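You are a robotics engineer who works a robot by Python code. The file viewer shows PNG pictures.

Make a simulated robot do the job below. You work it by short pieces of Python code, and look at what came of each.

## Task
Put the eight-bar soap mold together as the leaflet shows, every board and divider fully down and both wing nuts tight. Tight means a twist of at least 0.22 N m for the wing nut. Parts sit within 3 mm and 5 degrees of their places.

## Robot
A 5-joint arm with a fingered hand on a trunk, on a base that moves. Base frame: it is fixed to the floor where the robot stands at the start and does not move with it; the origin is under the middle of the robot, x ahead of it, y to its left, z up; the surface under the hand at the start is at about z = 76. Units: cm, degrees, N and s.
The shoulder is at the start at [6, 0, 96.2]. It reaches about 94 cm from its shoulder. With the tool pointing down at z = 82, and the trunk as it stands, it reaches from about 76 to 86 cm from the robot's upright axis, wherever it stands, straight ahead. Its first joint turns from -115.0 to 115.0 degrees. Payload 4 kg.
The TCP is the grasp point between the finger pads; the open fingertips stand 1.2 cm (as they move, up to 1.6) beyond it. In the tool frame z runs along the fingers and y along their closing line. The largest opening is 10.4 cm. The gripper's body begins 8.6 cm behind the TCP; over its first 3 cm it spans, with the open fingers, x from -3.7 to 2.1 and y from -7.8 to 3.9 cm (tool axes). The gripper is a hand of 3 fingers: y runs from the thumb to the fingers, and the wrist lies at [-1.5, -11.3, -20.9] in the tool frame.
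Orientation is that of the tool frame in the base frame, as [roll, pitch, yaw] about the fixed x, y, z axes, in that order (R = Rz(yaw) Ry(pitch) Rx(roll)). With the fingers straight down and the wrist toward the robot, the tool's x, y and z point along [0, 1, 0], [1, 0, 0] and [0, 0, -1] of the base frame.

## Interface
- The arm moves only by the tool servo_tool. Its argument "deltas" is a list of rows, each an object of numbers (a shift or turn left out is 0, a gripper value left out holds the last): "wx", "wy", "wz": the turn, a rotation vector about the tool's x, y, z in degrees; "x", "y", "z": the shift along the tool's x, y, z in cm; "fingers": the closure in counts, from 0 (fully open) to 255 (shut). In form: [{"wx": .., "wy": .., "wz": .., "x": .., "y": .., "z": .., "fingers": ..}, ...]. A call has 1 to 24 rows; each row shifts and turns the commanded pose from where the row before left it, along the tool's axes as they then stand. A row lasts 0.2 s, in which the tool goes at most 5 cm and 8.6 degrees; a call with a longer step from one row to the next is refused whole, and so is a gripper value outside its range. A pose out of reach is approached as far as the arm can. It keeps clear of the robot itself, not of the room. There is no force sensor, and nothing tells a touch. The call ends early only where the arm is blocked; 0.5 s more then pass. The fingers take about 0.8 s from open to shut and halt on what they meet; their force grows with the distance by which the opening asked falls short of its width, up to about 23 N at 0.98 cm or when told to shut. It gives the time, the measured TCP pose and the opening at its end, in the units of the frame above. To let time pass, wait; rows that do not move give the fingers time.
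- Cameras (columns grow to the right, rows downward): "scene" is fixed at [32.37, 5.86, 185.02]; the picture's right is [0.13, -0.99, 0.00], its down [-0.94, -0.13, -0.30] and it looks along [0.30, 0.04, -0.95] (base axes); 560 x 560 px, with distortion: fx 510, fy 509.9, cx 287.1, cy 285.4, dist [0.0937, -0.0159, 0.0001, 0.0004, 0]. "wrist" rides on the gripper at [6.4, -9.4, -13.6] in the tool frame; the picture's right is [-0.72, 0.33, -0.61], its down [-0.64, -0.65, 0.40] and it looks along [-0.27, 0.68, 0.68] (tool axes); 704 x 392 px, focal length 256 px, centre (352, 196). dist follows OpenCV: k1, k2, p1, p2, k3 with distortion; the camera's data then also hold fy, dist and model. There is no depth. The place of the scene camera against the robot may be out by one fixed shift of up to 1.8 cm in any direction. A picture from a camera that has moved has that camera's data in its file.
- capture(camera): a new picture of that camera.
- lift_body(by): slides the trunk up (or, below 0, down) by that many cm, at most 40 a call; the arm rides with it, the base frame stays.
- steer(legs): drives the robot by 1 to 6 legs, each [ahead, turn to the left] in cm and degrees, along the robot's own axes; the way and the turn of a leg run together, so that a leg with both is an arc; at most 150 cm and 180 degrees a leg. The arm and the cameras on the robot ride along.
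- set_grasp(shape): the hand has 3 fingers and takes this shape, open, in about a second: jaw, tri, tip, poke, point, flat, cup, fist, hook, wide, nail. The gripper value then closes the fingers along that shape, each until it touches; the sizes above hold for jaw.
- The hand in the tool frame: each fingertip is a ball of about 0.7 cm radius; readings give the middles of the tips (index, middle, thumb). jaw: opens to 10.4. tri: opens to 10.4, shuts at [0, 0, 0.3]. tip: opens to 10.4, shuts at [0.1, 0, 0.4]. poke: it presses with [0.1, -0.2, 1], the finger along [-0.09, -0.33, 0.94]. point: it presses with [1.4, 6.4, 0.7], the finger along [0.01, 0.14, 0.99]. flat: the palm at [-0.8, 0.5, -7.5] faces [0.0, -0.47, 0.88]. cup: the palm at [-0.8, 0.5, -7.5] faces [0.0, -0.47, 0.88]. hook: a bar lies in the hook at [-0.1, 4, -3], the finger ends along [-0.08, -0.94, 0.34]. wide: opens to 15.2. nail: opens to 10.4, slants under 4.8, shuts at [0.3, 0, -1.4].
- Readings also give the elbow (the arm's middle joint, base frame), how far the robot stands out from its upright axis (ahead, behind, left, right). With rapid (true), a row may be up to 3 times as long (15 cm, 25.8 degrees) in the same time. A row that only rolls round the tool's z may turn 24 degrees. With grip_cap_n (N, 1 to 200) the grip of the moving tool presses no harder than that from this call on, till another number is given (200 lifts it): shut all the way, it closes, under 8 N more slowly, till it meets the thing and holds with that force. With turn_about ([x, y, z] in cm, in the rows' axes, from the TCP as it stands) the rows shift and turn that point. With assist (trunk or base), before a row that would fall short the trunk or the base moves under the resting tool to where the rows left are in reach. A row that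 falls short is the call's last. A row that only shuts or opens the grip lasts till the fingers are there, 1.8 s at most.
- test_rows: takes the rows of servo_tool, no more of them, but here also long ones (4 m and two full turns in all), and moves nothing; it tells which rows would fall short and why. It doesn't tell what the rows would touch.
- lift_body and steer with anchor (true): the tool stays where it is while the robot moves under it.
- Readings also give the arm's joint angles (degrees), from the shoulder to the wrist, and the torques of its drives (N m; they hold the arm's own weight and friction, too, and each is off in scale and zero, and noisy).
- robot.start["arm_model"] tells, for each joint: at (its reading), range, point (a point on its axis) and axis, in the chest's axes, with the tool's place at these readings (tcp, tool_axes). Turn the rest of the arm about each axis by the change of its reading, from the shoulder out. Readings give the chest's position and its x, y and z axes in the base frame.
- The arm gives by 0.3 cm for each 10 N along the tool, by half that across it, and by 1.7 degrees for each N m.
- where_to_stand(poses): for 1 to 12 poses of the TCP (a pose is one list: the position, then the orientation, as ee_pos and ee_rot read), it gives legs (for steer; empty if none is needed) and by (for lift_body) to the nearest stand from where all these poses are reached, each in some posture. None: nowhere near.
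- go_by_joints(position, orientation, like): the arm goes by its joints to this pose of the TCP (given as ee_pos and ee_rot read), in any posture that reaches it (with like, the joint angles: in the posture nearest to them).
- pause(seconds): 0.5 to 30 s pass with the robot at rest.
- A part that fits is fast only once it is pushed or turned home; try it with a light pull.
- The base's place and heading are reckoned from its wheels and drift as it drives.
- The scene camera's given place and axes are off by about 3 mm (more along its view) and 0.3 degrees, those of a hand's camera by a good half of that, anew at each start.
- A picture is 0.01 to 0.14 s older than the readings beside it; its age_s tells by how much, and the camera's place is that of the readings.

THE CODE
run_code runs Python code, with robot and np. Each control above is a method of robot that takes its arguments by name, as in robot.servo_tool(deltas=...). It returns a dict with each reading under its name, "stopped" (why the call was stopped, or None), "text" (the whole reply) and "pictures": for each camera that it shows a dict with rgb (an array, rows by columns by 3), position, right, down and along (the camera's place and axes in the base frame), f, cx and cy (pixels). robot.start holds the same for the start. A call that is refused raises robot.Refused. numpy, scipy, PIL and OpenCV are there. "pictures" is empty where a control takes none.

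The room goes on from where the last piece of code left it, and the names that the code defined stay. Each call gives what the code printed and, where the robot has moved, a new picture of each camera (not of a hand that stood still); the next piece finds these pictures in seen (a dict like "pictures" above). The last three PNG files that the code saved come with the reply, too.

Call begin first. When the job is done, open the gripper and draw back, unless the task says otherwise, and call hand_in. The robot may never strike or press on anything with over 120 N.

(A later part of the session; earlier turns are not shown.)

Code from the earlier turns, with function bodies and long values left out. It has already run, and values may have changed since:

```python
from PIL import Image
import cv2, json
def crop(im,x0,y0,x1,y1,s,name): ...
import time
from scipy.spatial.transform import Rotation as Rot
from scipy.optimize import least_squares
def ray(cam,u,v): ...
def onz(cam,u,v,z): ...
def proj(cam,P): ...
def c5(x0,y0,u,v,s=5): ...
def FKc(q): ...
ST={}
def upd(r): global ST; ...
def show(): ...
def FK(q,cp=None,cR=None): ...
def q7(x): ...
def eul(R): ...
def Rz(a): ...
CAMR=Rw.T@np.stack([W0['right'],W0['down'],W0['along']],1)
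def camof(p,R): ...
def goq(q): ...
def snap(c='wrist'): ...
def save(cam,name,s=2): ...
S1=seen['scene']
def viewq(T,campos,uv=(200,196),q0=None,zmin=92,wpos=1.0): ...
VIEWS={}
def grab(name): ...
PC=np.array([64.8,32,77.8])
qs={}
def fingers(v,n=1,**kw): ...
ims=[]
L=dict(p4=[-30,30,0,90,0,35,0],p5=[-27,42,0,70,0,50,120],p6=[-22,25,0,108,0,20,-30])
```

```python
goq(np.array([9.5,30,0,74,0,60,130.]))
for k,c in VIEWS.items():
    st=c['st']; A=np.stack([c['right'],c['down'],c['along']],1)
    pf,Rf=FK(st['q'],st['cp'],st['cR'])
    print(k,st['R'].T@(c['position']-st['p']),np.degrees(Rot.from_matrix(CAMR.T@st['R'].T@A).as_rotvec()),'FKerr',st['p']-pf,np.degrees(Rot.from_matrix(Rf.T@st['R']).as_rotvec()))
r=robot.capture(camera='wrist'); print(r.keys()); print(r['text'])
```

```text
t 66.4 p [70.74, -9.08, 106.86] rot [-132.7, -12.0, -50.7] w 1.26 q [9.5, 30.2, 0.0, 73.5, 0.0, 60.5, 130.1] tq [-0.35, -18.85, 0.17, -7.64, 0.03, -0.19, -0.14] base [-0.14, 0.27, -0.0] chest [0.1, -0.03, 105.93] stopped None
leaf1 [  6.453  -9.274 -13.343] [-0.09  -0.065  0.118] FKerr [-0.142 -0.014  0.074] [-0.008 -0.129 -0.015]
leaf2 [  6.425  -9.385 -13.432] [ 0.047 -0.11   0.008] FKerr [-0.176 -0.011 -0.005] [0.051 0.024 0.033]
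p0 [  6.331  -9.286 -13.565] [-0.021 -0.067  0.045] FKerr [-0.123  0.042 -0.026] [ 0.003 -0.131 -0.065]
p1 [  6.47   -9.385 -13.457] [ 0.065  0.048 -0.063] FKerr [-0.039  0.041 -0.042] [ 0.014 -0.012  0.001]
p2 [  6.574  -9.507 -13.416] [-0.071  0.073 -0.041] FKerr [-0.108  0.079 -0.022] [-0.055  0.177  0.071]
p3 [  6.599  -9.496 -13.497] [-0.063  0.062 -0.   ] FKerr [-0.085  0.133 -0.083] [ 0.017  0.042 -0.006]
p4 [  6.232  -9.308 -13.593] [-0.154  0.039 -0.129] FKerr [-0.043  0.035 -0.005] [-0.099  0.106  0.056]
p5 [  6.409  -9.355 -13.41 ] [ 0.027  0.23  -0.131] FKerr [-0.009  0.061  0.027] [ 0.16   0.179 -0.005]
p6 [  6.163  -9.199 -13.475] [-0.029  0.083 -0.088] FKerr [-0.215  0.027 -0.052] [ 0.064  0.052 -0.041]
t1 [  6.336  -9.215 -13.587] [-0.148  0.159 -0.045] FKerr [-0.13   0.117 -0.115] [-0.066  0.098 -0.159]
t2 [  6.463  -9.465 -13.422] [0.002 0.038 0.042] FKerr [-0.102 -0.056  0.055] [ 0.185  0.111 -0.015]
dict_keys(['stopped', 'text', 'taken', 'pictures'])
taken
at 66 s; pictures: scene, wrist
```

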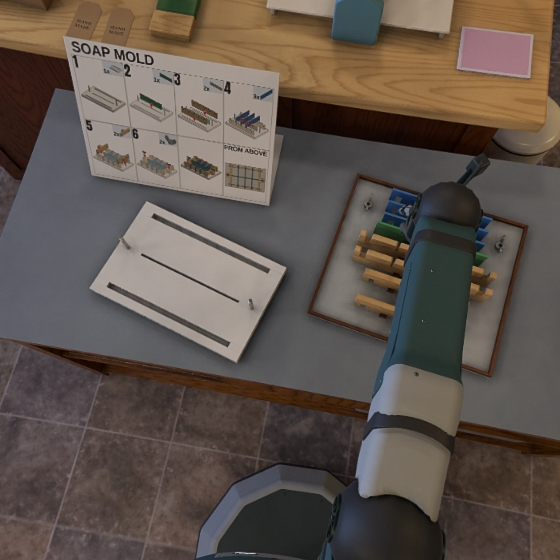

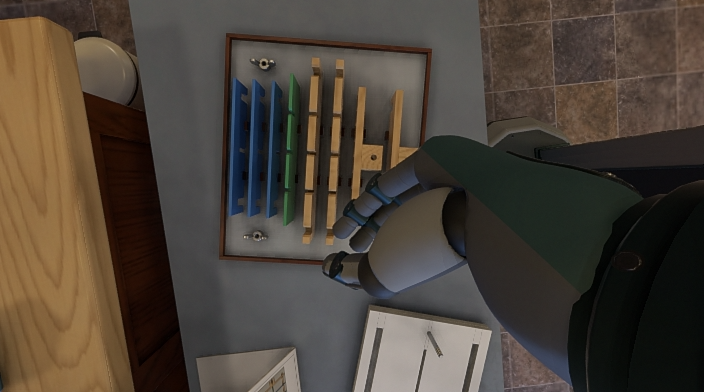

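```python
grab('t3')
from scipy.ndimage import map_coordinates, gaussian_filter
from PIL import ImageDraw
HM=np.zeros((392,704),np.uint8)
cv2.fillPoly(HM,[np.array([(316,262),(326,248),(328,222),(346,196),(370,170),(410,146),(432,130),(470,132),(520,148),(615,168),(645,190),(704,174),(704,392),(562,392),(560,372),(500,330),(466,274),(392,304),(366,300),(322,280)],np.int32)],1)
def camA(c): return np.stack([c['right'],c['down'],c['along']],1)
def mkcam(c,pos,A,**kw):
    d=dict(c); d['position']=pos; d['right']=A[:,0]; d['down']=A[:,1]; d['along']=A[:,2]; d.update(kw); return d
def adj(c,d6):
    # shift and turn in the camera's own axes
    A=camA(c); U,_,Vt=np.linalg.svd(A); A=U@Vt
    return mkcam(c,np.array(c['position'])+A@d6[:3],A@Rot.from_rotvec(np.radians(d6[3:6])).as_matrix())
def fimg(c):
    if '_f' not in c: c['_f']=np.stack([gaussian_filter(c['rgb'][...,i].astype(float),0.5) for i in range(3)],-1)
    return c['_f']
def samp(c,uv):
    F=fimg(c); return np.stack([map_coordinates(F[...,i],[uv[...,1],uv[...,0]],order=1,mode='nearest') for i in range(3)],-1)
PIXOFF=0.0
def findedges(c,uv,n,rng,pol=None,thr=4):
    # uv (N,2), n (N,2): search along n; pol +1: brighter toward +n
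    ts=np.arange(-rng-1,rng+1.01,0.25); t=np.stack([-n[:,1],n[:,0]],1)
    prof=0
    for o in (-1.5,-0.5,0.5,1.5):
        prof=prof+samp(c,uv[:,None,:]+n[:,None,:]*ts[None,:,None]+t[:,None,:]*o)/4
    g=(prof[:,4:]-prof[:,:-4]); tg=ts[2:-2]
    m=np.sqrt((g**2).mean(-1))
    if pol is not None:
        s=np.sign(g.mean(-1)); m=np.where((pol[:,None]==0)|(s==pol[:,None]),m,0)
    w=m*np.exp(-0.5*(tg/(rng*1.0))**2)[None]
    loc=np.zeros_like(m,bool); loc[:,1:-1]=(m[:,1:-1]>=m[:,:-2])&(m[:,1:-1]>=m[:,2:])
    w=np.where(loc,w,0); k=w.argmax(1); i=np.arange(len(k))
    ok=(w[i,k]>0)&(m[i,k]>thr)
    kk=np.clip(k,2,len(tg)-3); a,b,cc=m[i,kk-2],m[i,kk],m[i,kk+2]
    den=a-2*b+cc; off=np.where(den<-1e-6,0.5*(a-cc)/np.minimum(den,-1e-6),0)*0.5
    return tg[kk]+np.clip(off,-.5,.5),ok,m[i,k]
def inview(c,uv,mask=True):
    H,W=c['rgb'].shape[:2]
    ok=(uv[:,0]>4)&(uv[:,0]<W-5)&(uv[:,1]>4)&(uv[:,1]<H-5)
    M=c.get('mask',HM if W==704 else None)
    if M is not None and mask:
        ok&=M[np.clip(uv[:,1],0,H-1).astype(int),np.clip(uv[:,0],0,W-1).astype(int)]==0
    return ok
def occluded(o,P,boxes,eps=0.06):
    # boxes: list of (R,t,lo,hi)
    occ=np.zeros(len(P),bool)
    for R,t,lo,hi in boxes:
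        ol=R.T@(o-t); Pl=(P-t)@R; d=Pl-ol; d=np.where(np.abs(d)<1e-9,1e-9,d)
        t1=(np.array(lo)+eps-ol)/d; t2=(np.array(hi)-eps-ol)/d
        tn=np.minimum(t1,t2).max(1); tf=np.maximum(t1,t2).min(1)
        occ|=(tn<tf)&(tn<1)&(tf>0)
    return occ
def edgefit(x0,model,cams,prior=None,rngs=(5,3,2,1.5),step=4,verbose=True,sig=0.3,thr=4):
    # model(x)->list per view of (segs (M,2,3), pol (M,), boxes); cams(x)->list of cams
    x=np.array(x0,float)
    for rng in rngs:
        obs=[]; cs=cams(x); ms=model(x)
        for c,(segs,pol,boxes) in zip(cs,ms):
            if len(segs)==0: obs.append(None); continue
            si=[];ss=[]
            for j,(a,b) in enumerate(segs):
                da=(a-c['position'])@c['along']; db=(b-c['position'])@c['along']
                if max(da,db)<3: continue
                if min(da,db)<3: L=300
                else: L=np.linalg.norm(np.diff(proj(c,[a,b]),axis=0))
                if L<3.5: continue
                N=int(min(max(1,(L-3)//step),120)); mg=min(0.5,2.5/L)
                s=np.linspace(mg,1-mg,N) if N>1 else np.array([0.5])
                si+=[j]*N; ss+=list(s)
            if not si: obs.append(None); continue
            si=np.array(si); ss=np.array(ss)
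            P=segs[si,0]*(1-ss[:,None])+segs[si,1]*ss[:,None]; D=segs[si,1]-segs[si,0]; D/=np.linalg.norm(D,axis=1)[:,None]
            uv=proj(c,P); t=proj(c,P+D*0.05)-uv; t/=np.linalg.norm(t,axis=1)[:,None]+1e-12; n=np.stack([t[:,1],-t[:,0]],1)
            ok=inview(c,uv)&((P-c['position'])@c['along']>3)&~occluded(np.array(c['position']),P,boxes)
            if ok.sum()==0: obs.append(None); continue
            si,ss,uv,n=si[ok],ss[ok],uv[ok],n[ok]
            d,ok,m=findedges(c,uv,n,rng,np.array(pol)[si],thr)
            obs.append((si[ok],ss[ok],(uv+n*d[:,None])[ok],n[ok]))
        def res(x,split=False):
            out=[]
            for c,(segs,pol,boxes),o in zip(cams(x),model(x),obs):
                if o is None: out.append(np.zeros(0)); continue
                si,ss,uv,n=o
                P=segs[si,0]*(1-ss[:,None])+segs[si,1]*ss[:,None]
                out.append(((proj(c,P)-uv)*n).sum(1))
            if split: return out
            r=np.concatenate(out); sc=max(sig,rng*0.2)
            r=np.sign(r)*np.sqrt(np.log1p((r/sc)**2))
            return np.r_[r,prior(x)] if prior else r
        s=least_squares(res,x,x_scale=1.0,diff_step=None,max_nfev=25); x=s.x
    rs=res(x,True)
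    if verbose: print('n',[len(r) for r in rs],'med',[round(float(np.median(np.abs(r))),2) if len(r) else None for r in rs])
    try: sd=np.sqrt(np.diag(np.linalg.inv(s.jac.T@s.jac)))
    except Exception: sd=None
    edgefit.obs=obs; edgefit.sd=sd; edgefit.rs=rs
    return x
def overlay(c,segs,s=2,box=None,boxes=None,col=(255,0,0),pts=None,im=None,dot=False):
    H,W=c['rgb'].shape[:2]; x0,y0,x1,y1=box or (0,0,W,H)
    if im is None: im=Image.fromarray(c['rgb'][y0:y1,x0:x1]).resize((int((x1-x0)*s),int((y1-y0)*s)),Image.BICUBIC)
    d=ImageDraw.Draw(im)
    for a,b in segs:
        L=np.linalg.norm(b-a); t=np.linspace(0,1,int(L*(4 if dot else 12))+2)[:,None]; P=a*(1-t)+b*t
        ok=(P-c['position'])@c['along']>2
        if boxes: ok&=~occluded(np.array(c['position']),P,boxes)
        uv=(proj(c,P)-[x0,y0]+0.5)*s-0.5
        for u,v in uv[ok]:
            if abs(u)<5000 and abs(v)<5000: d.point((round(u),round(v)),fill=col)
    if pts is not None:
        for u,v in (np.atleast_2d(pts)-[x0,y0]+0.5)*s-0.5: d.ellipse((u-1.5,v-1.5,u+1.5,v+1.5),outline=(0,255,255))
    return im
def rect(x0,x1,y0,y1,z=0):
    c=np.array([[x0,y0,z],[x1,y0,z],[x1,y1,z],[x0,y1,z]],float)
    return [np.array([c[i],c[(i+1)%4]]) for i in range(4)]
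def plate_segs(d):
    L,W,gl,gw,sl,sw,so=d
    s=rect(-L,L,-W,W)+rect(-gl,gl,-gw,gw)+rect(-sl,sl,so-sw,so+sw)+rect(-sl,sl,-so-sw,-so+sw)
    return np.array(s),np.array([-1]*4+[1]*12)
def T(segs,R,t): return segs@R.T+t
PD=np.array([18.1,11.7,12.3,0.25,14.85,0.7,9.25])
segs,pol=plate_segs(PD)
ims=[overlay(VIEWS[k],T(segs,Rz(71.3),np.array([64.8,32,77.8])),1) for k in ('p0','p1','p2','p4','p5','p6')]
Image.fromarray(np.vstack([np.hstack([np.array(i) for i in ims[j:j+2]]) for j in (0,2,4)])).save('a.png')
```

```text
at 66 s; pictures: a.png
```

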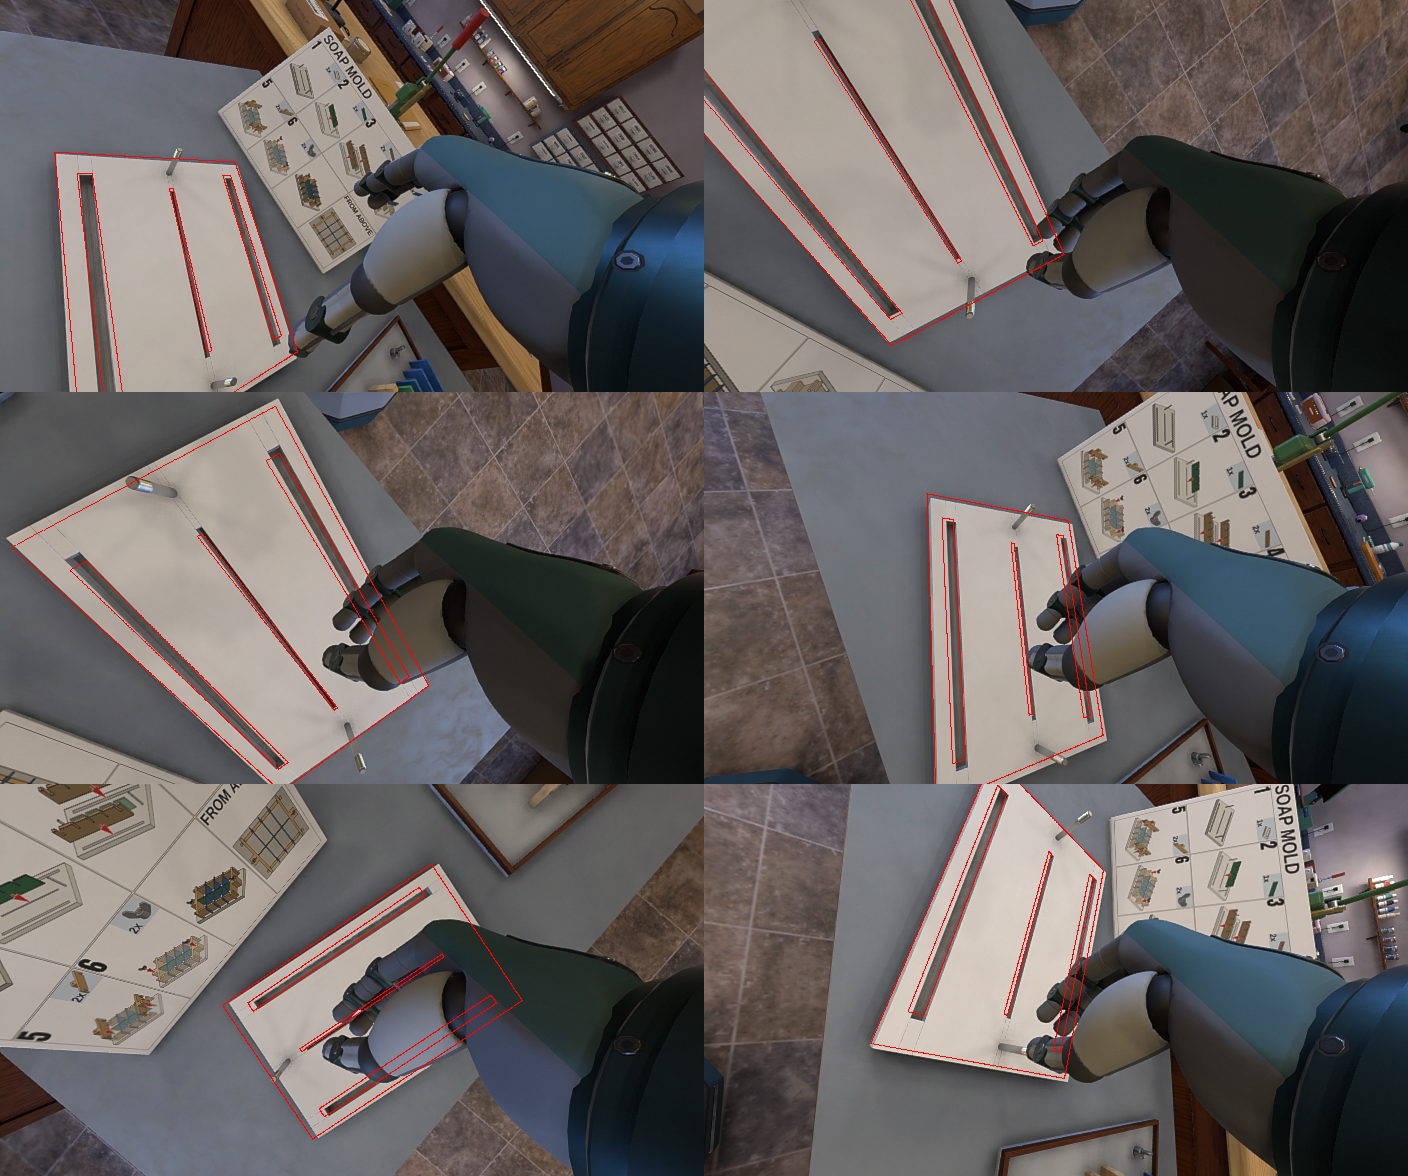

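```python
def plate_segs(d):
    L,W,gl,gw,sl,sw,so=d
    s=rect(-L,L,-W,W)+rect(-gl,gl,-gw,gw)+rect(-sl,sl,so-sw,so+sw)+rect(-sl,sl,-so-sw,-so+sw)
    return np.array(s),np.array([1]*4+[-1]*12)
for c in VIEWS.values(): c['cx']=351.5; c['cy']=195.5; fimg(c)
fimg(S1)
KS=['p0','p1','p2','p3','p4','p5','p6','t3']
m=HM.copy(); cv2.fillPoly(m,[np.array([(282,360),(282,325),(350,270),(350,180),(420,140),(450,280),(310,365)],np.int32)],1); VIEWS['p0']['mask']=m
def mod(x):
    s,p=plate_segs(x[4:11]); s=T(s,Rz(x[3]),x[:3]); return [(s,p,[])]*(len(KS)+1)
def cams(x):
    out=[adj(VIEWS[k],x[11:17]+x[24+6*i:30+6*i]) for i,k in enumerate(KS)]
    for c in out: c['f']=256.3*(1+x[23]/100)
    return out+[adj(S1,x[17:23])]
def prior(x):
    v=x[24:].reshape(-1,6)
    return np.r_[x[11:14]/0.2,x[14:17]/0.25,x[17:20]/1.0,x[20:23]/0.4,x[23]/0.1,(v[:,:3]/0.03).ravel(),(v[:,3:]/0.04).ravel()]*2
x0=np.r_[64.8,31.6,77.8,71.3,18.3,11.7,12.4,0.25,15.05,0.7,9.0,np.zeros(13+6*len(KS))]
t=time.time()
xp=edgefit(x0,mod,cams,prior,rngs=(6,4,2.5,1.5,1.2),step=6)
print(time.time()-t)
print(xp[:4],xp[4:11],'\nhe',xp[11:17],'sc',xp[17:23],'f',xp[23]); print(xp[24:].reshape(-1,6)); print(edgefit.sd[:24])
cs=cams(xp); ms=mod(xp)
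ims=[overlay(cs[i],ms[i][0],1) for i in (0,1,2,4,5,6)]
Image.fromarray(np.vstack([np.hstack([np.array(i) for i in ims[j:j+2]]) for j in (0,2,4)])).save('a.png')
```

```text
n [290, 394, 379, 409, 253, 189, 269, 88, 208] med [0.39, 0.06, 0.12, 0.04, 0.13, 0.08, 0.25, 0.07, 0.09]
19.635973691940308
[64.507 31.455 78.075 70.895] [17.791 11.585 12.105  0.267 14.763  0.618  9.133] 
he [-0.289  0.015  0.383  0.162 -0.206 -0.011] sc [-0.056  0.241  1.431 -0.055  0.143  0.086] f -0.007707663016517286
[[ 0.075  0.017  0.089  0.056  0.093 -0.131]
 [ 0.001  0.002 -0.005 -0.074 -0.022  0.105]
 [ 0.032  0.044  0.037  0.071  0.071 -0.223]
 [ 0.022 -0.031 -0.024 -0.012 -0.019  0.071]
 [-0.054  0.013 -0.01  -0.037 -0.054  0.059]
 [ 0.007 -0.033 -0.043  0.032  0.015 -0.026]
 [-0.062 -0.026 -0.042 -0.021 -0.041  0.105]
 [-0.028  0.014  0.008 -0.011 -0.048  0.04 ]]
[0.022 0.012 0.059 0.026 0.01  0.007 0.014 0.002 0.012 0.001 0.005 0.025 0.014 0.054 0.02  0.017 0.025 0.202 0.25  0.11  0.129 0.104 0.044 0.043]
at 66 s; pictures: a.png
```

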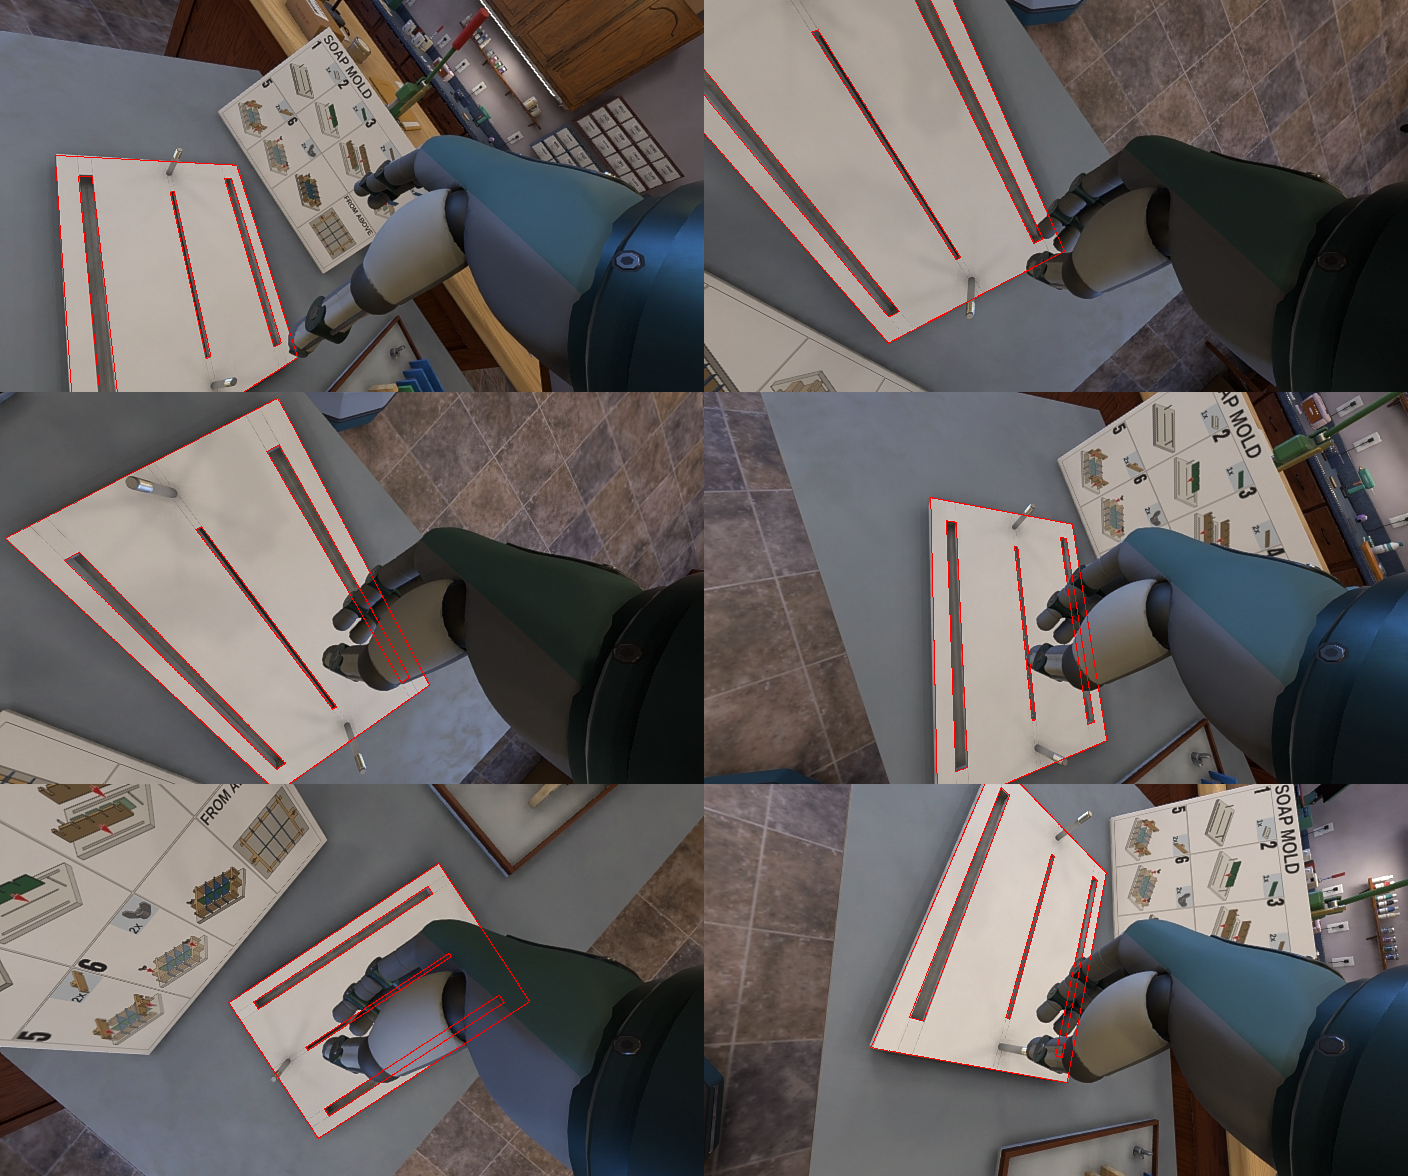

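```python
for i,k in enumerate(KS+['S']):
    si=edgefit.obs[i][0]; r=edgefit.rs[i]
    print(k,' '.join('%d:%.2f(%d)'%(j,np.median(r[si==j]),(si==j).sum()) for j in np.unique(si)))
overlay(cs[6],ms[6][0],5,box=(150,130,410,330),pts=edgefit.obs[6][2]).save('a.png')
overlay(cs[2],ms[2][0],6,box=(100,0,320,180),dot=True).save('b.png')
```

```text
p0 0:0.06(28) 1:0.52(27) 2:0.30(38) 3:0.12(11) 4:0.06(27) 5:0.89(1) 6:0.01(27) 7:-0.53(1) 8:-0.47(35) 9:1.21(1) 10:0.30(36) 12:-0.08(28) 13:0.15(1) 14:0.05(28) 15:-0.18(1)
p1 0:-0.03(54) 1:-0.01(23) 2:0.01(38) 4:0.02(44) 5:-0.02(1) 6:-0.04(44) 7:-0.15(1) 8:-0.08(45) 10:-0.02(40) 12:-0.00(50) 13:0.01(1) 14:0.04(53)
p2 0:0.01(56) 1:-0.11(27) 2:0.12(26) 3:-0.02(50) 4:0.12(37) 5:-0.21(1) 6:-0.14(37) 7:0.10(1) 8:-0.09(22) 10:0.07(21) 11:-0.14(1) 12:0.06(49) 13:-0.37(1) 14:-0.04(48) 15:0.27(2)
p3 0:-0.04(54) 1:0.02(35) 2:-0.02(46) 4:0.08(42) 5:0.32(1) 6:-0.02(42) 8:-0.03(42) 9:-0.02(1) 10:0.01(40) 12:0.04(50) 13:0.12(1) 14:0.05(55)
p4 0:0.14(13) 1:-0.01(22) 2:-0.01(48) 3:-0.05(19) 4:0.01(23) 6:0.03(24) 7:0.09(1) 8:0.06(39) 9:-0.24(1) 10:0.01(41) 11:0.10(1) 12:0.05(9) 13:-0.03(1) 14:-0.11(10) 15:-0.24(1)
p5 0:0.03(41) 1:0.00(26) 2:-0.15(15) 3:-0.17(11) 4:-0.13(4) 5:0.18(1) 6:-0.18(3) 8:0.04(8) 9:-0.07(1) 10:-0.11(9) 12:-0.32(34) 13:-0.09(1) 14:0.02(34) 15:-0.11(1)
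p6 0:0.00(14) 1:-0.09(21) 2:-0.25(37) 3:-0.11(31) 4:0.09(27) 5:-0.11(1) 6:-0.07(27) 7:-0.05(1) 8:0.08(39) 9:-0.77(1) 10:-0.07(40) 11:0.26(1) 12:-0.04(13) 13:0.07(1) 14:0.04(15)
t3 0:0.03(12) 2:0.08(9) 3:0.16(20) 4:-0.01(6) 6:0.05(6) 8:-0.13(7) 10:0.06(7) 11:0.18(1) 12:-0.05(10) 14:-0.00(9) 15:-0.03(1)
S 0:0.04(25) 1:-0.02(16) 2:0.33(26) 3:0.02(17) 4:-0.07(17) 6:-0.10(17) 8:0.03(22) 9:-0.04(1) 10:-0.26(22) 11:-0.21(1) 12:-0.14(21) 13:-0.04(1) 14:-0.06(21) 15:-0.16(1)
at 66 s; pictures: a.png, b.png
```

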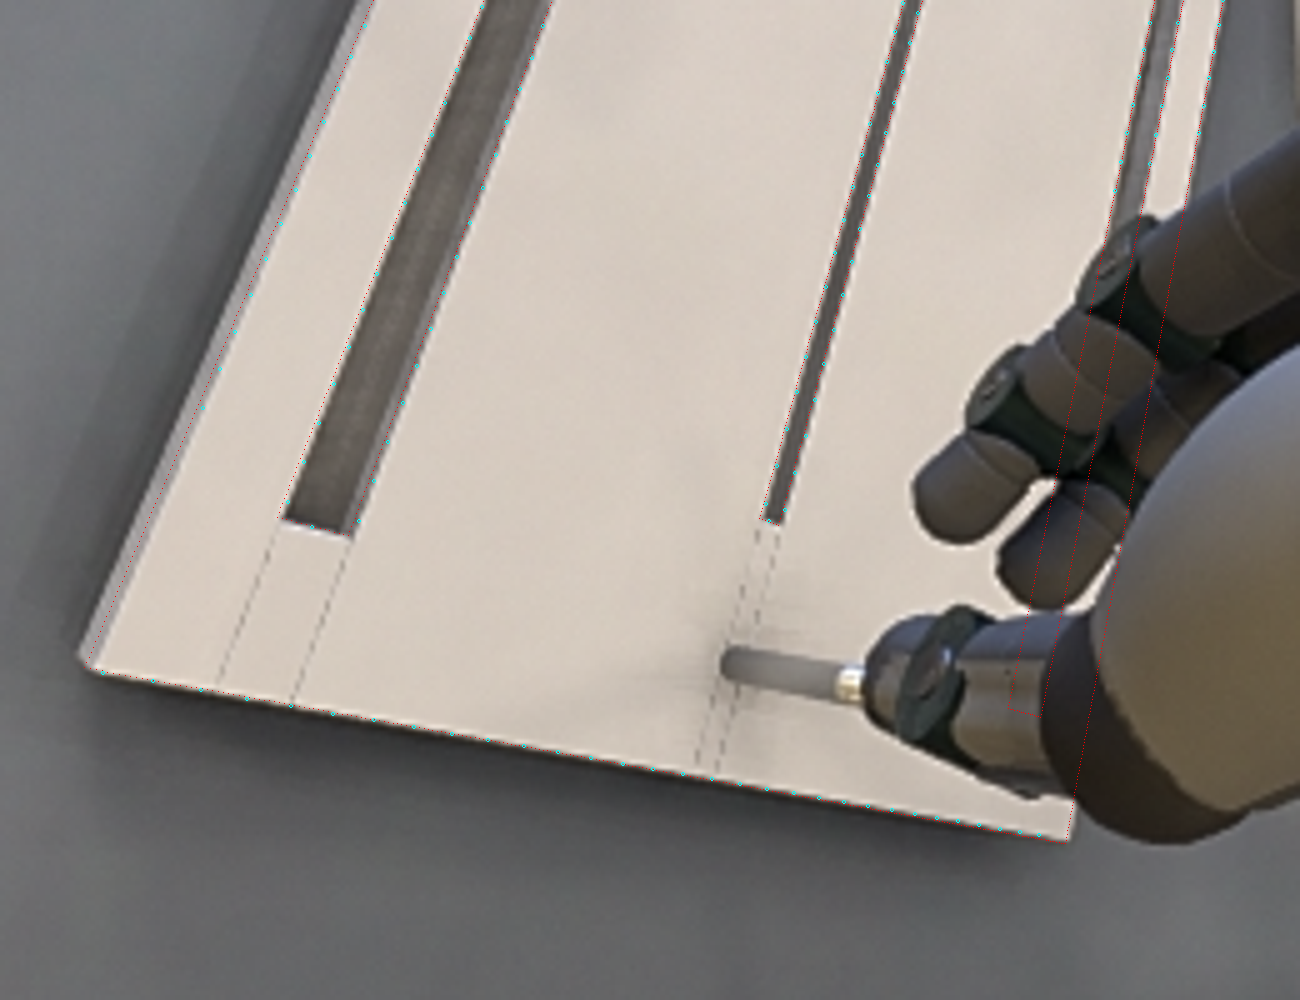

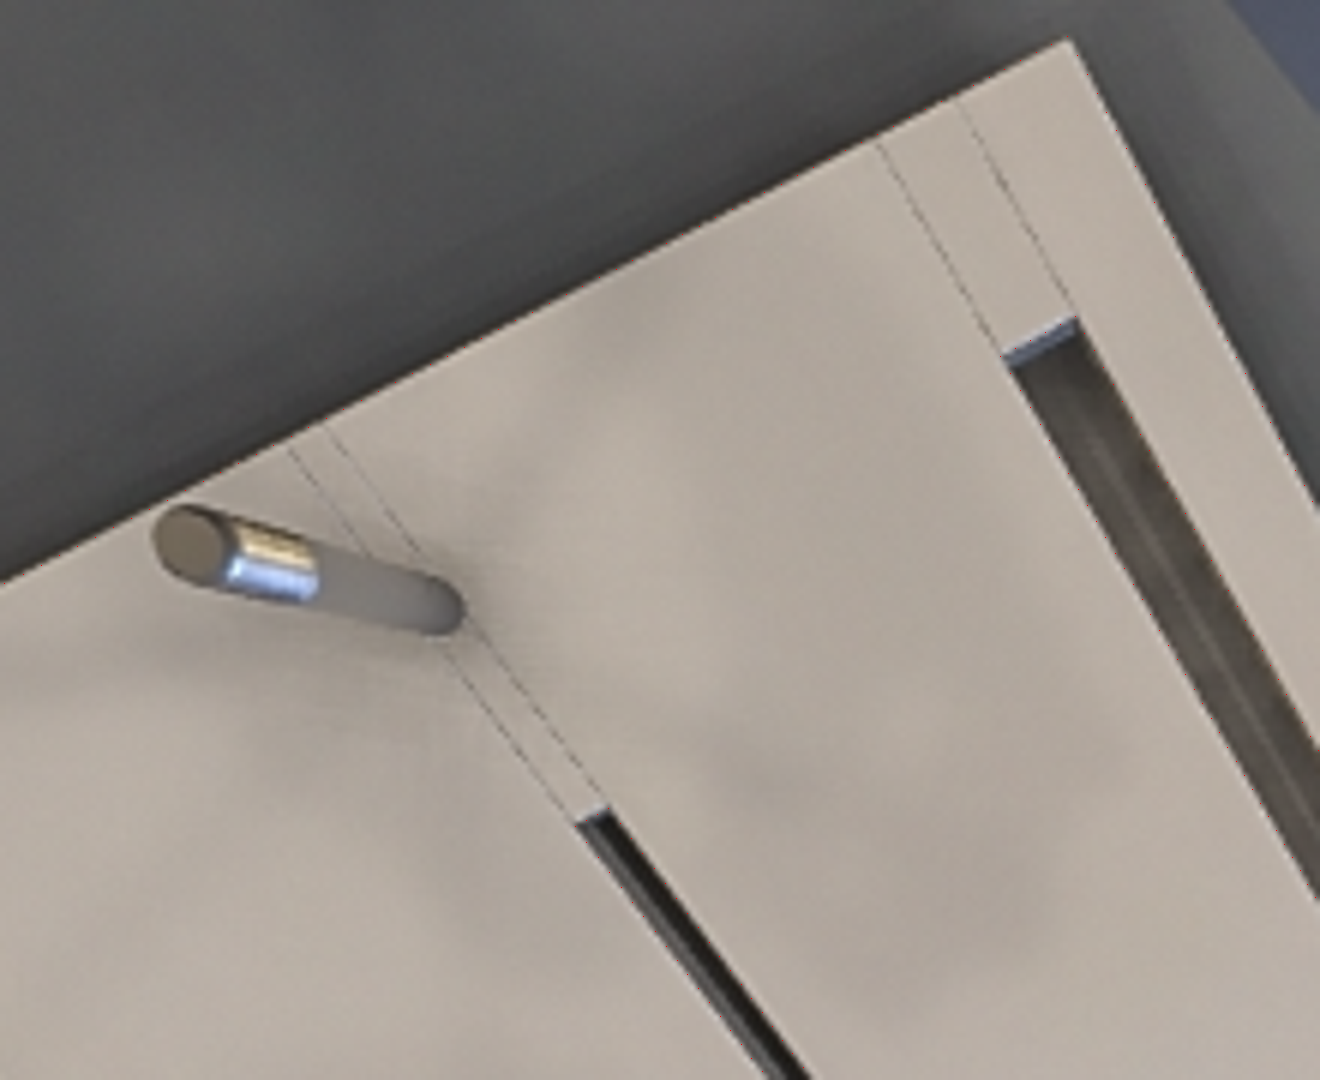

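```python
import inspect
def getobs(c,segs,pol,boxes,rng,step,thr):
    if len(segs)==0: return None
    si=[];ss=[]
    for j,(a,b) in enumerate(segs):
        da=(a-c['position'])@c['along']; db=(b-c['position'])@c['along']
        if max(da,db)<3: continue
        L=300 if min(da,db)<3 else np.linalg.norm(np.diff(proj(c,[a,b]),axis=0))
        if L<3.5: continue
        N=int(min(max(1,(L-3)//step),150)); mg=min(0.5,2.5/L)
        s=np.linspace(mg,1-mg,N) if N>1 else np.array([0.5])
        si+=[j]*N; ss+=list(s)
    if not si: return None
    si=np.array(si); ss=np.array(ss)
    P=segs[si,0]*(1-ss[:,None])+segs[si,1]*ss[:,None]; D=segs[si,1]-segs[si,0]; D/=np.linalg.norm(D,axis=1)[:,None]
    uv=proj(c,P); t=proj(c,P+D*0.05)-uv; t/=np.linalg.norm(t,axis=1)[:,None]+1e-12; n=np.stack([t[:,1],-t[:,0]],1)
    ok=inview(c,uv)&((P-c['position'])@c['along']>3)&~occluded(np.array(c['position']),P,boxes)
    if ok.sum()==0: return None
    si,ss,uv,n=si[ok],ss[ok],uv[ok],n[ok]
    d,ok,m=findedges(c,uv,n,rng,np.array(pol)[si],thr)
    if ok.sum()==0: return None
    return (si[ok],ss[ok],(uv+n*d[:,None])[ok],n[ok])
def edgefit(x0,model,cams,prior=None,rngs=(5,3,2,1.5),step=4,verbose=True,sig=0.3,thr=4,its=4):
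    x=np.array(x0,float)
    for rng in rngs:
        obs=[getobs(c,*m,rng,step,thr) for c,m in zip(cams(x),model(x))]
        def res(x):
            out=[]
            for c,(segs,pol,boxes),o in zip(cams(x),model(x),obs):
                if o is None: out.append(np.zeros(0)); continue
                si,ss,uv,n=o
                out.append(((proj(c,segs[si,0]*(1-ss[:,None])+segs[si,1]*ss[:,None])-uv)*n).sum(1))
            return out
        def full(x): return np.r_[np.concatenate(res(x)),prior(x) if prior else []]
        nd=len(np.concatenate(res(x))); r0=full(x); J=np.zeros((len(r0),len(x)))
        for j in range(len(x)):
            e=np.zeros(len(x)); e[j]=1e-3; J[:,j]=(full(x+e)-r0)/1e-3
        dx=np.zeros(len(x))
        for it in range(12):
            sc=max(sig,rng*0.6*0.7**it,rng*0.15); r=r0+J@dx
            w=np.ones(len(r)); w[:nd]=1/(1+(r[:nd]/sc)**2)/(2*sig)**2
            Hh=J.T@(J*w[:,None])+1e-6*np.eye(len(x)); dx=-np.linalg.solve(Hh,J.T@(w*r0))
        x=x+dx
    rs=res(x)
    if verbose: print('n',[len(r) for r in rs],'med',[round(float(np.median(np.abs(r))),2) if len(r) else None for r in rs])
    edgefit.obs=obs; edgefit.sd=np.sqrt(np.diag(np.linalg.inv(Hh))); edgefit.rs=rs
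    return x
def prior(x):
    v=x[24:].reshape(-1,6)
    return np.r_[x[11:14]/0.17,x[14:17]/0.2,x[17:20]/1.0,x[20:23]/0.4,x[23]/0.05,(v[:,:3]/0.05).ravel(),(v[:,3:]/0.08).ravel()]
t=time.time()
xp=edgefit(xp,mod,cams,prior,rngs=(2.5,1.5,1.2,1.2),step=4)
print(time.time()-t)
print(xp[:4],xp[4:11],'\nhe',xp[11:17],'sc',xp[17:23],'f',xp[23]); print(xp[24:].reshape(-1,6)); print(edgefit.sd[:24])
for i,k in enumerate(KS+['S']):
    si=edgefit.obs[i][0]; r=edgefit.rs[i]
    print(k,' '.join('%d:%.2f/%.2f'%(j,np.median(r[si==j]),np.std(r[si==j])) for j in np.unique(si) if (si==j).sum()>5))
```

```text
n [450, 591, 565, 603, 380, 279, 414, 132, 313] med [0.11, 0.04, 0.04, 0.04, 0.12, 0.06, 0.05, 0.04, 0.08]
1.4248805046081543
[64.419 31.408 78.346 70.902] [17.796 11.597 12.113  0.267 14.766  0.618  9.142] 
he [-0.168 -0.001  0.1    0.165 -0.23  -0.018] sc [-0.088  0.312  1.083 -0.018  0.182  0.069] f -0.0062463252124623555
[[ 0.064  0.042  0.166  0.255  0.109 -0.416]
 [ 0.015  0.002  0.002 -0.079 -0.035  0.142]
 [ 0.027  0.031  0.031  0.085  0.078 -0.305]
 [ 0.03  -0.023 -0.029 -0.022 -0.011  0.094]
 [-0.055  0.014 -0.013 -0.066 -0.063  0.106]
 [ 0.003 -0.03  -0.07   0.001  0.017 -0.054]
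 [-0.068 -0.042 -0.082 -0.143 -0.074  0.355]
 [-0.031  0.004  0.004 -0.003 -0.057  0.075]]
[0.053 0.033 0.143 0.069 0.026 0.017 0.028 0.003 0.025 0.002 0.013 0.06  0.03  0.124 0.044 0.039 0.067 0.35  0.466 0.219 0.239 0.18  0.089 0.046]
p0 0:-0.03/0.05 1:0.01/0.24 2:0.17/0.25 3:0.05/0.03 4:0.14/0.07 6:-0.14/0.08 8:-0.15/0.22 10:-0.10/0.19 12:-0.06/0.06 14:0.00/0.07
p1 0:-0.01/0.03 1:-0.02/0.07 2:0.01/0.05 4:0.04/0.06 6:-0.03/0.03 8:-0.06/0.08 10:-0.02/0.05 12:0.02/0.08 14:0.03/0.04
p2 0:-0.00/0.06 1:-0.04/0.05 2:0.03/0.04 3:-0.01/0.03 4:0.02/0.06 6:-0.07/0.03 8:-0.05/0.04 10:0.05/0.05 12:0.01/0.06 14:0.00/0.05
p3 0:-0.01/0.04 1:-0.01/0.12 2:-0.02/0.05 4:0.04/0.08 6:0.02/0.03 8:-0.01/0.06 10:0.01/0.06 12:0.08/0.08 14:0.06/0.04
p4 0:0.02/0.07 1:0.01/0.07 2:-0.04/0.24 3:-0.00/0.29 4:-0.03/0.13 6:0.07/0.19 8:0.00/0.28 10:-0.01/0.17 12:-0.03/0.09 14:-0.03/0.07
p5 0:0.06/0.04 1:0.01/0.19 2:-0.08/0.04 3:-0.02/0.02 4:-0.17/0.07 8:-0.01/0.05 10:-0.07/0.03 12:-0.30/0.11 14:-0.00/0.03
p6 0:0.07/0.06 1:0.03/0.10 2:-0.09/0.13 3:-0.00/0.06 4:-0.04/0.05 6:0.02/0.04 8:-0.00/0.11 10:0.08/0.07 12:-0.03/0.07 14:-0.03/0.04
t3 0:0.02/0.05 2:-0.01/0.04 3:0.00/0.10 4:-0.01/0.05 6:0.01/0.05 8:-0.05/0.04 10:-0.02/0.01 12:-0.06/0.05 14:-0.01/0.05
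S 0:0.02/0.05 1:0.02/0.20 2:0.34/0.10 3:0.03/0.05 4:-0.07/0.04 6:-0.11/0.04 8:0.05/0.07 10:-0.28/0.04 12:-0.15/0.08 14:-0.05/0.03
at 66 s; pictures: none, as the robot has not moved
```

```python
HE=xp[11:17].copy(); SCD=xp[17:23].copy(); PD=xp[4:11].copy(); PP=xp[:4].copy()
def grab(name,wait=0.6):
    if wait: upd(robot.pause(seconds=wait))
    r=robot.capture(camera='wrist'); c=dict(r['pictures']['wrist']); c['cx']=351.5; c['cy']=195.5
    c['st']={k:v for k,v in ST.items() if k!='r'}; fimg(c)
    VIEWS[name]=c; return c
def grabS(name):
    r=robot.capture(camera='scene'); c=dict(r['pictures']['scene']); fimg(c); VIEWS[name]=c; return c
grab('t3')
TC=np.array([75,-18,80.])
qs['t4']=viewq([80,-8,80],[72,8,100],uv=(200,190),zmin=90)
qs['t5']=viewq([72,-24,80],[62,-38,102],uv=(200,190),zmin=90)
qs['t6']=viewq([64,-16,80],[44,-14,98],uv=(200,190),zmin=90)
qs['t7']=viewq([84,-22,80],[72,-28,106],uv=(200,190),zmin=90)
```

```text
q [  -5.59    66.077    0.      37.24     0.      55.719 -118.367] tcp [82.716  3.63  89.911] cam [ 71.619   0.206 103.072] uv [[158.868 202.257]] cost 46.267432072961206
q [34.101 52.485  0.    60.286  0.    67.748 53.433] tcp [ 59.685 -31.827  89.843] cam [ 66.144 -32.401 106.153] uv [[151.158 198.361]] cost 46.983180741031916
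q [ 26.986  22.644   0.    131.505   0.    -31.873  -4.764] tcp [ 54.101 -23.132  89.893] cam [ 44.768 -11.251  98.829] uv [[189.973 184.881]] cost 5.3349919446679435
q [26.46  56.145  0.    54.445  0.    53.341 54.466] tcp [ 70.843 -28.083  89.935] cam [ 72.944 -25.726 107.201] uv [[185.55  193.142]] cost 5.20183453934067
at 67 s; pictures: scene, wrist
```

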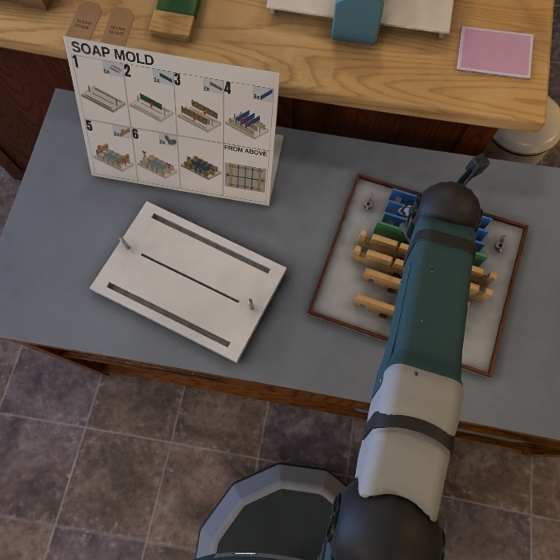

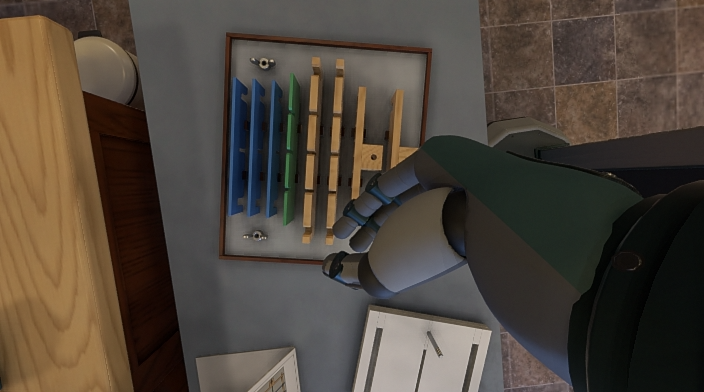

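```python
def hi(q,d=12):
    q=np.array(q,float); q[1]-=d; return q
goq(hi(qs['t7'])); goq(qs['t7']); save(grab('t7'),'t7.png')
goq(qs['t5']); grab('t5'); goq(hi(qs['t5']))
goq(hi(qs['t6'])); goq(qs['t6']); save(grab('t6'),'t6.png'); goq(hi(qs['t6']))
q=np.array([-2,60,0,48,0,55,-118.]); print(FK(q)[0])
goq(hi(q,15)); goq(q); save(grab('t4'),'t4.png'); goq(hi(q,15))
```

```text
t 68.8 p [72.43, -28.83, 104.97] rot [-160.3, -22.3, 12.8] w 1.26 q [26.4, 44.4, 0.0, 53.9, 0.0, 53.7, 54.3] tq [0.29, -23.18, 0.22, -7.36, 0.03, -0.56, -0.08] base [-0.14, 0.27, -0.0] chest [0.07, -0.03, 105.94] stopped None
t 69.9 p [70.9, -28.19, 89.86] rot [-152.5, -13.0, 10.4] w 1.26 q [26.4, 56.4, 0.0, 54.1, 0.0, 53.4, 54.2] tq [0.15, -24.44, 0.17, -7.09, 0.04, -0.36, -0.09] base [-0.14, 0.27, -0.0] chest [0.04, -0.02, 105.94] stopped None
t 71.4 p [59.66, -31.9, 89.68] rot [-142.8, 0.3, 2.5] w 1.26 q [34.1, 52.5, 0.0, 60.3, 0.0, 67.6, 53.4] tq [0.59, -22.91, 0.18, -7.09, 0.01, 0.04, -0.13] base [-0.14, 0.27, -0.0] chest [0.1, -0.03, 105.94] stopped None
t 73.1 p [61.4, -33.01, 103.15] rot [-149.9, -9.3, 3.0] w 1.26 q [34.1, 40.7, 0.0, 59.9, 0.0, 67.8, 53.5] tq [-0.34, -21.22, 0.21, -7.57, 0.06, -0.12, -0.06] base [-0.14, 0.27, -0.0] chest [0.07, -0.04, 105.93] stopped None
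t 75.7 p [56.05, -24.06, 101.37] rot [147.4, 4.4, 64.7] w 1.26 q [27.0, 10.7, 0.0, 131.3, 0.0, -31.8, -4.8] tq [-0.34, -11.63, 0.25, -6.19, 0.03, -0.93, -0.06] base [-0.14, 0.27, -0.0] chest [0.05, -0.02, 105.94] stopped None
t 76.7 p [54.17, -23.14, 89.86] rot [159.0, 4.0, 65.6] w 1.26 q [27.0, 22.8, 0.0, 131.5, 0.0, -32.3, -4.8] tq [0.02, -14.58, 0.27, -4.88, 0.06, -0.77, -0.07] base [-0.14, 0.27, -0.0] chest [0.06, -0.02, 105.94] stopped None
t 78.3 p [55.96, -24.18, 101.3] rot [147.5, 4.5, 64.7] w 1.26 q [27.0, 10.5, 0.0, 131.3, 0.0, -31.3, -4.8] tq [-0.34, -12.17, 0.22, -5.77, 0.02, -0.99, 0.01] base [-0.14, 0.27, -0.0] chest [0.08, -0.04, 105.93] stopped None
[79.493 -1.312 89.838]
t 81.0 p [81.1, -1.37, 109.15] rot [-126.8, 27.8, -146.2] w 1.26 q [-1.9, 45.4, 0.0, 47.3, 0.0, 55.4, -118.0] tq [0.06, -23.24, 0.09, -7.39, 0.01, -0.47, -0.14] base [-0.14, 0.27, -0.0] chest [0.06, -0.03, 105.94] stopped None
t 82.2 p [79.4, -1.28, 89.74] rot [-134.7, 15.2, -148.8] w 1.26 q [-2.0, 60.1, 0.0, 48.0, 0.0, 54.8, -118.1] tq [-0.27, -25.07, 0.24, -7.05, 0.02, -0.13, -0.05] base [-0.14, 0.27, -0.0] chest [0.05, -0.02, 105.94] stopped None
t 84.2 p [81.11, -1.16, 109.42] rot [-126.7, 27.6, -146.0] w 1.26 q [-2.0, 45.3, 0.0, 47.3, 0.0, 55.5, -118.0] tq [0.39, -22.85, 0.23, -7.21, 0.06, -0.49, -0.13] base [-0.14, 0.27, -0.0] chest [0.03, -0.03, 105.94] stopped None
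at 84 s; pictures: scene, wrist, t7.png, t6.png, t4.png
```

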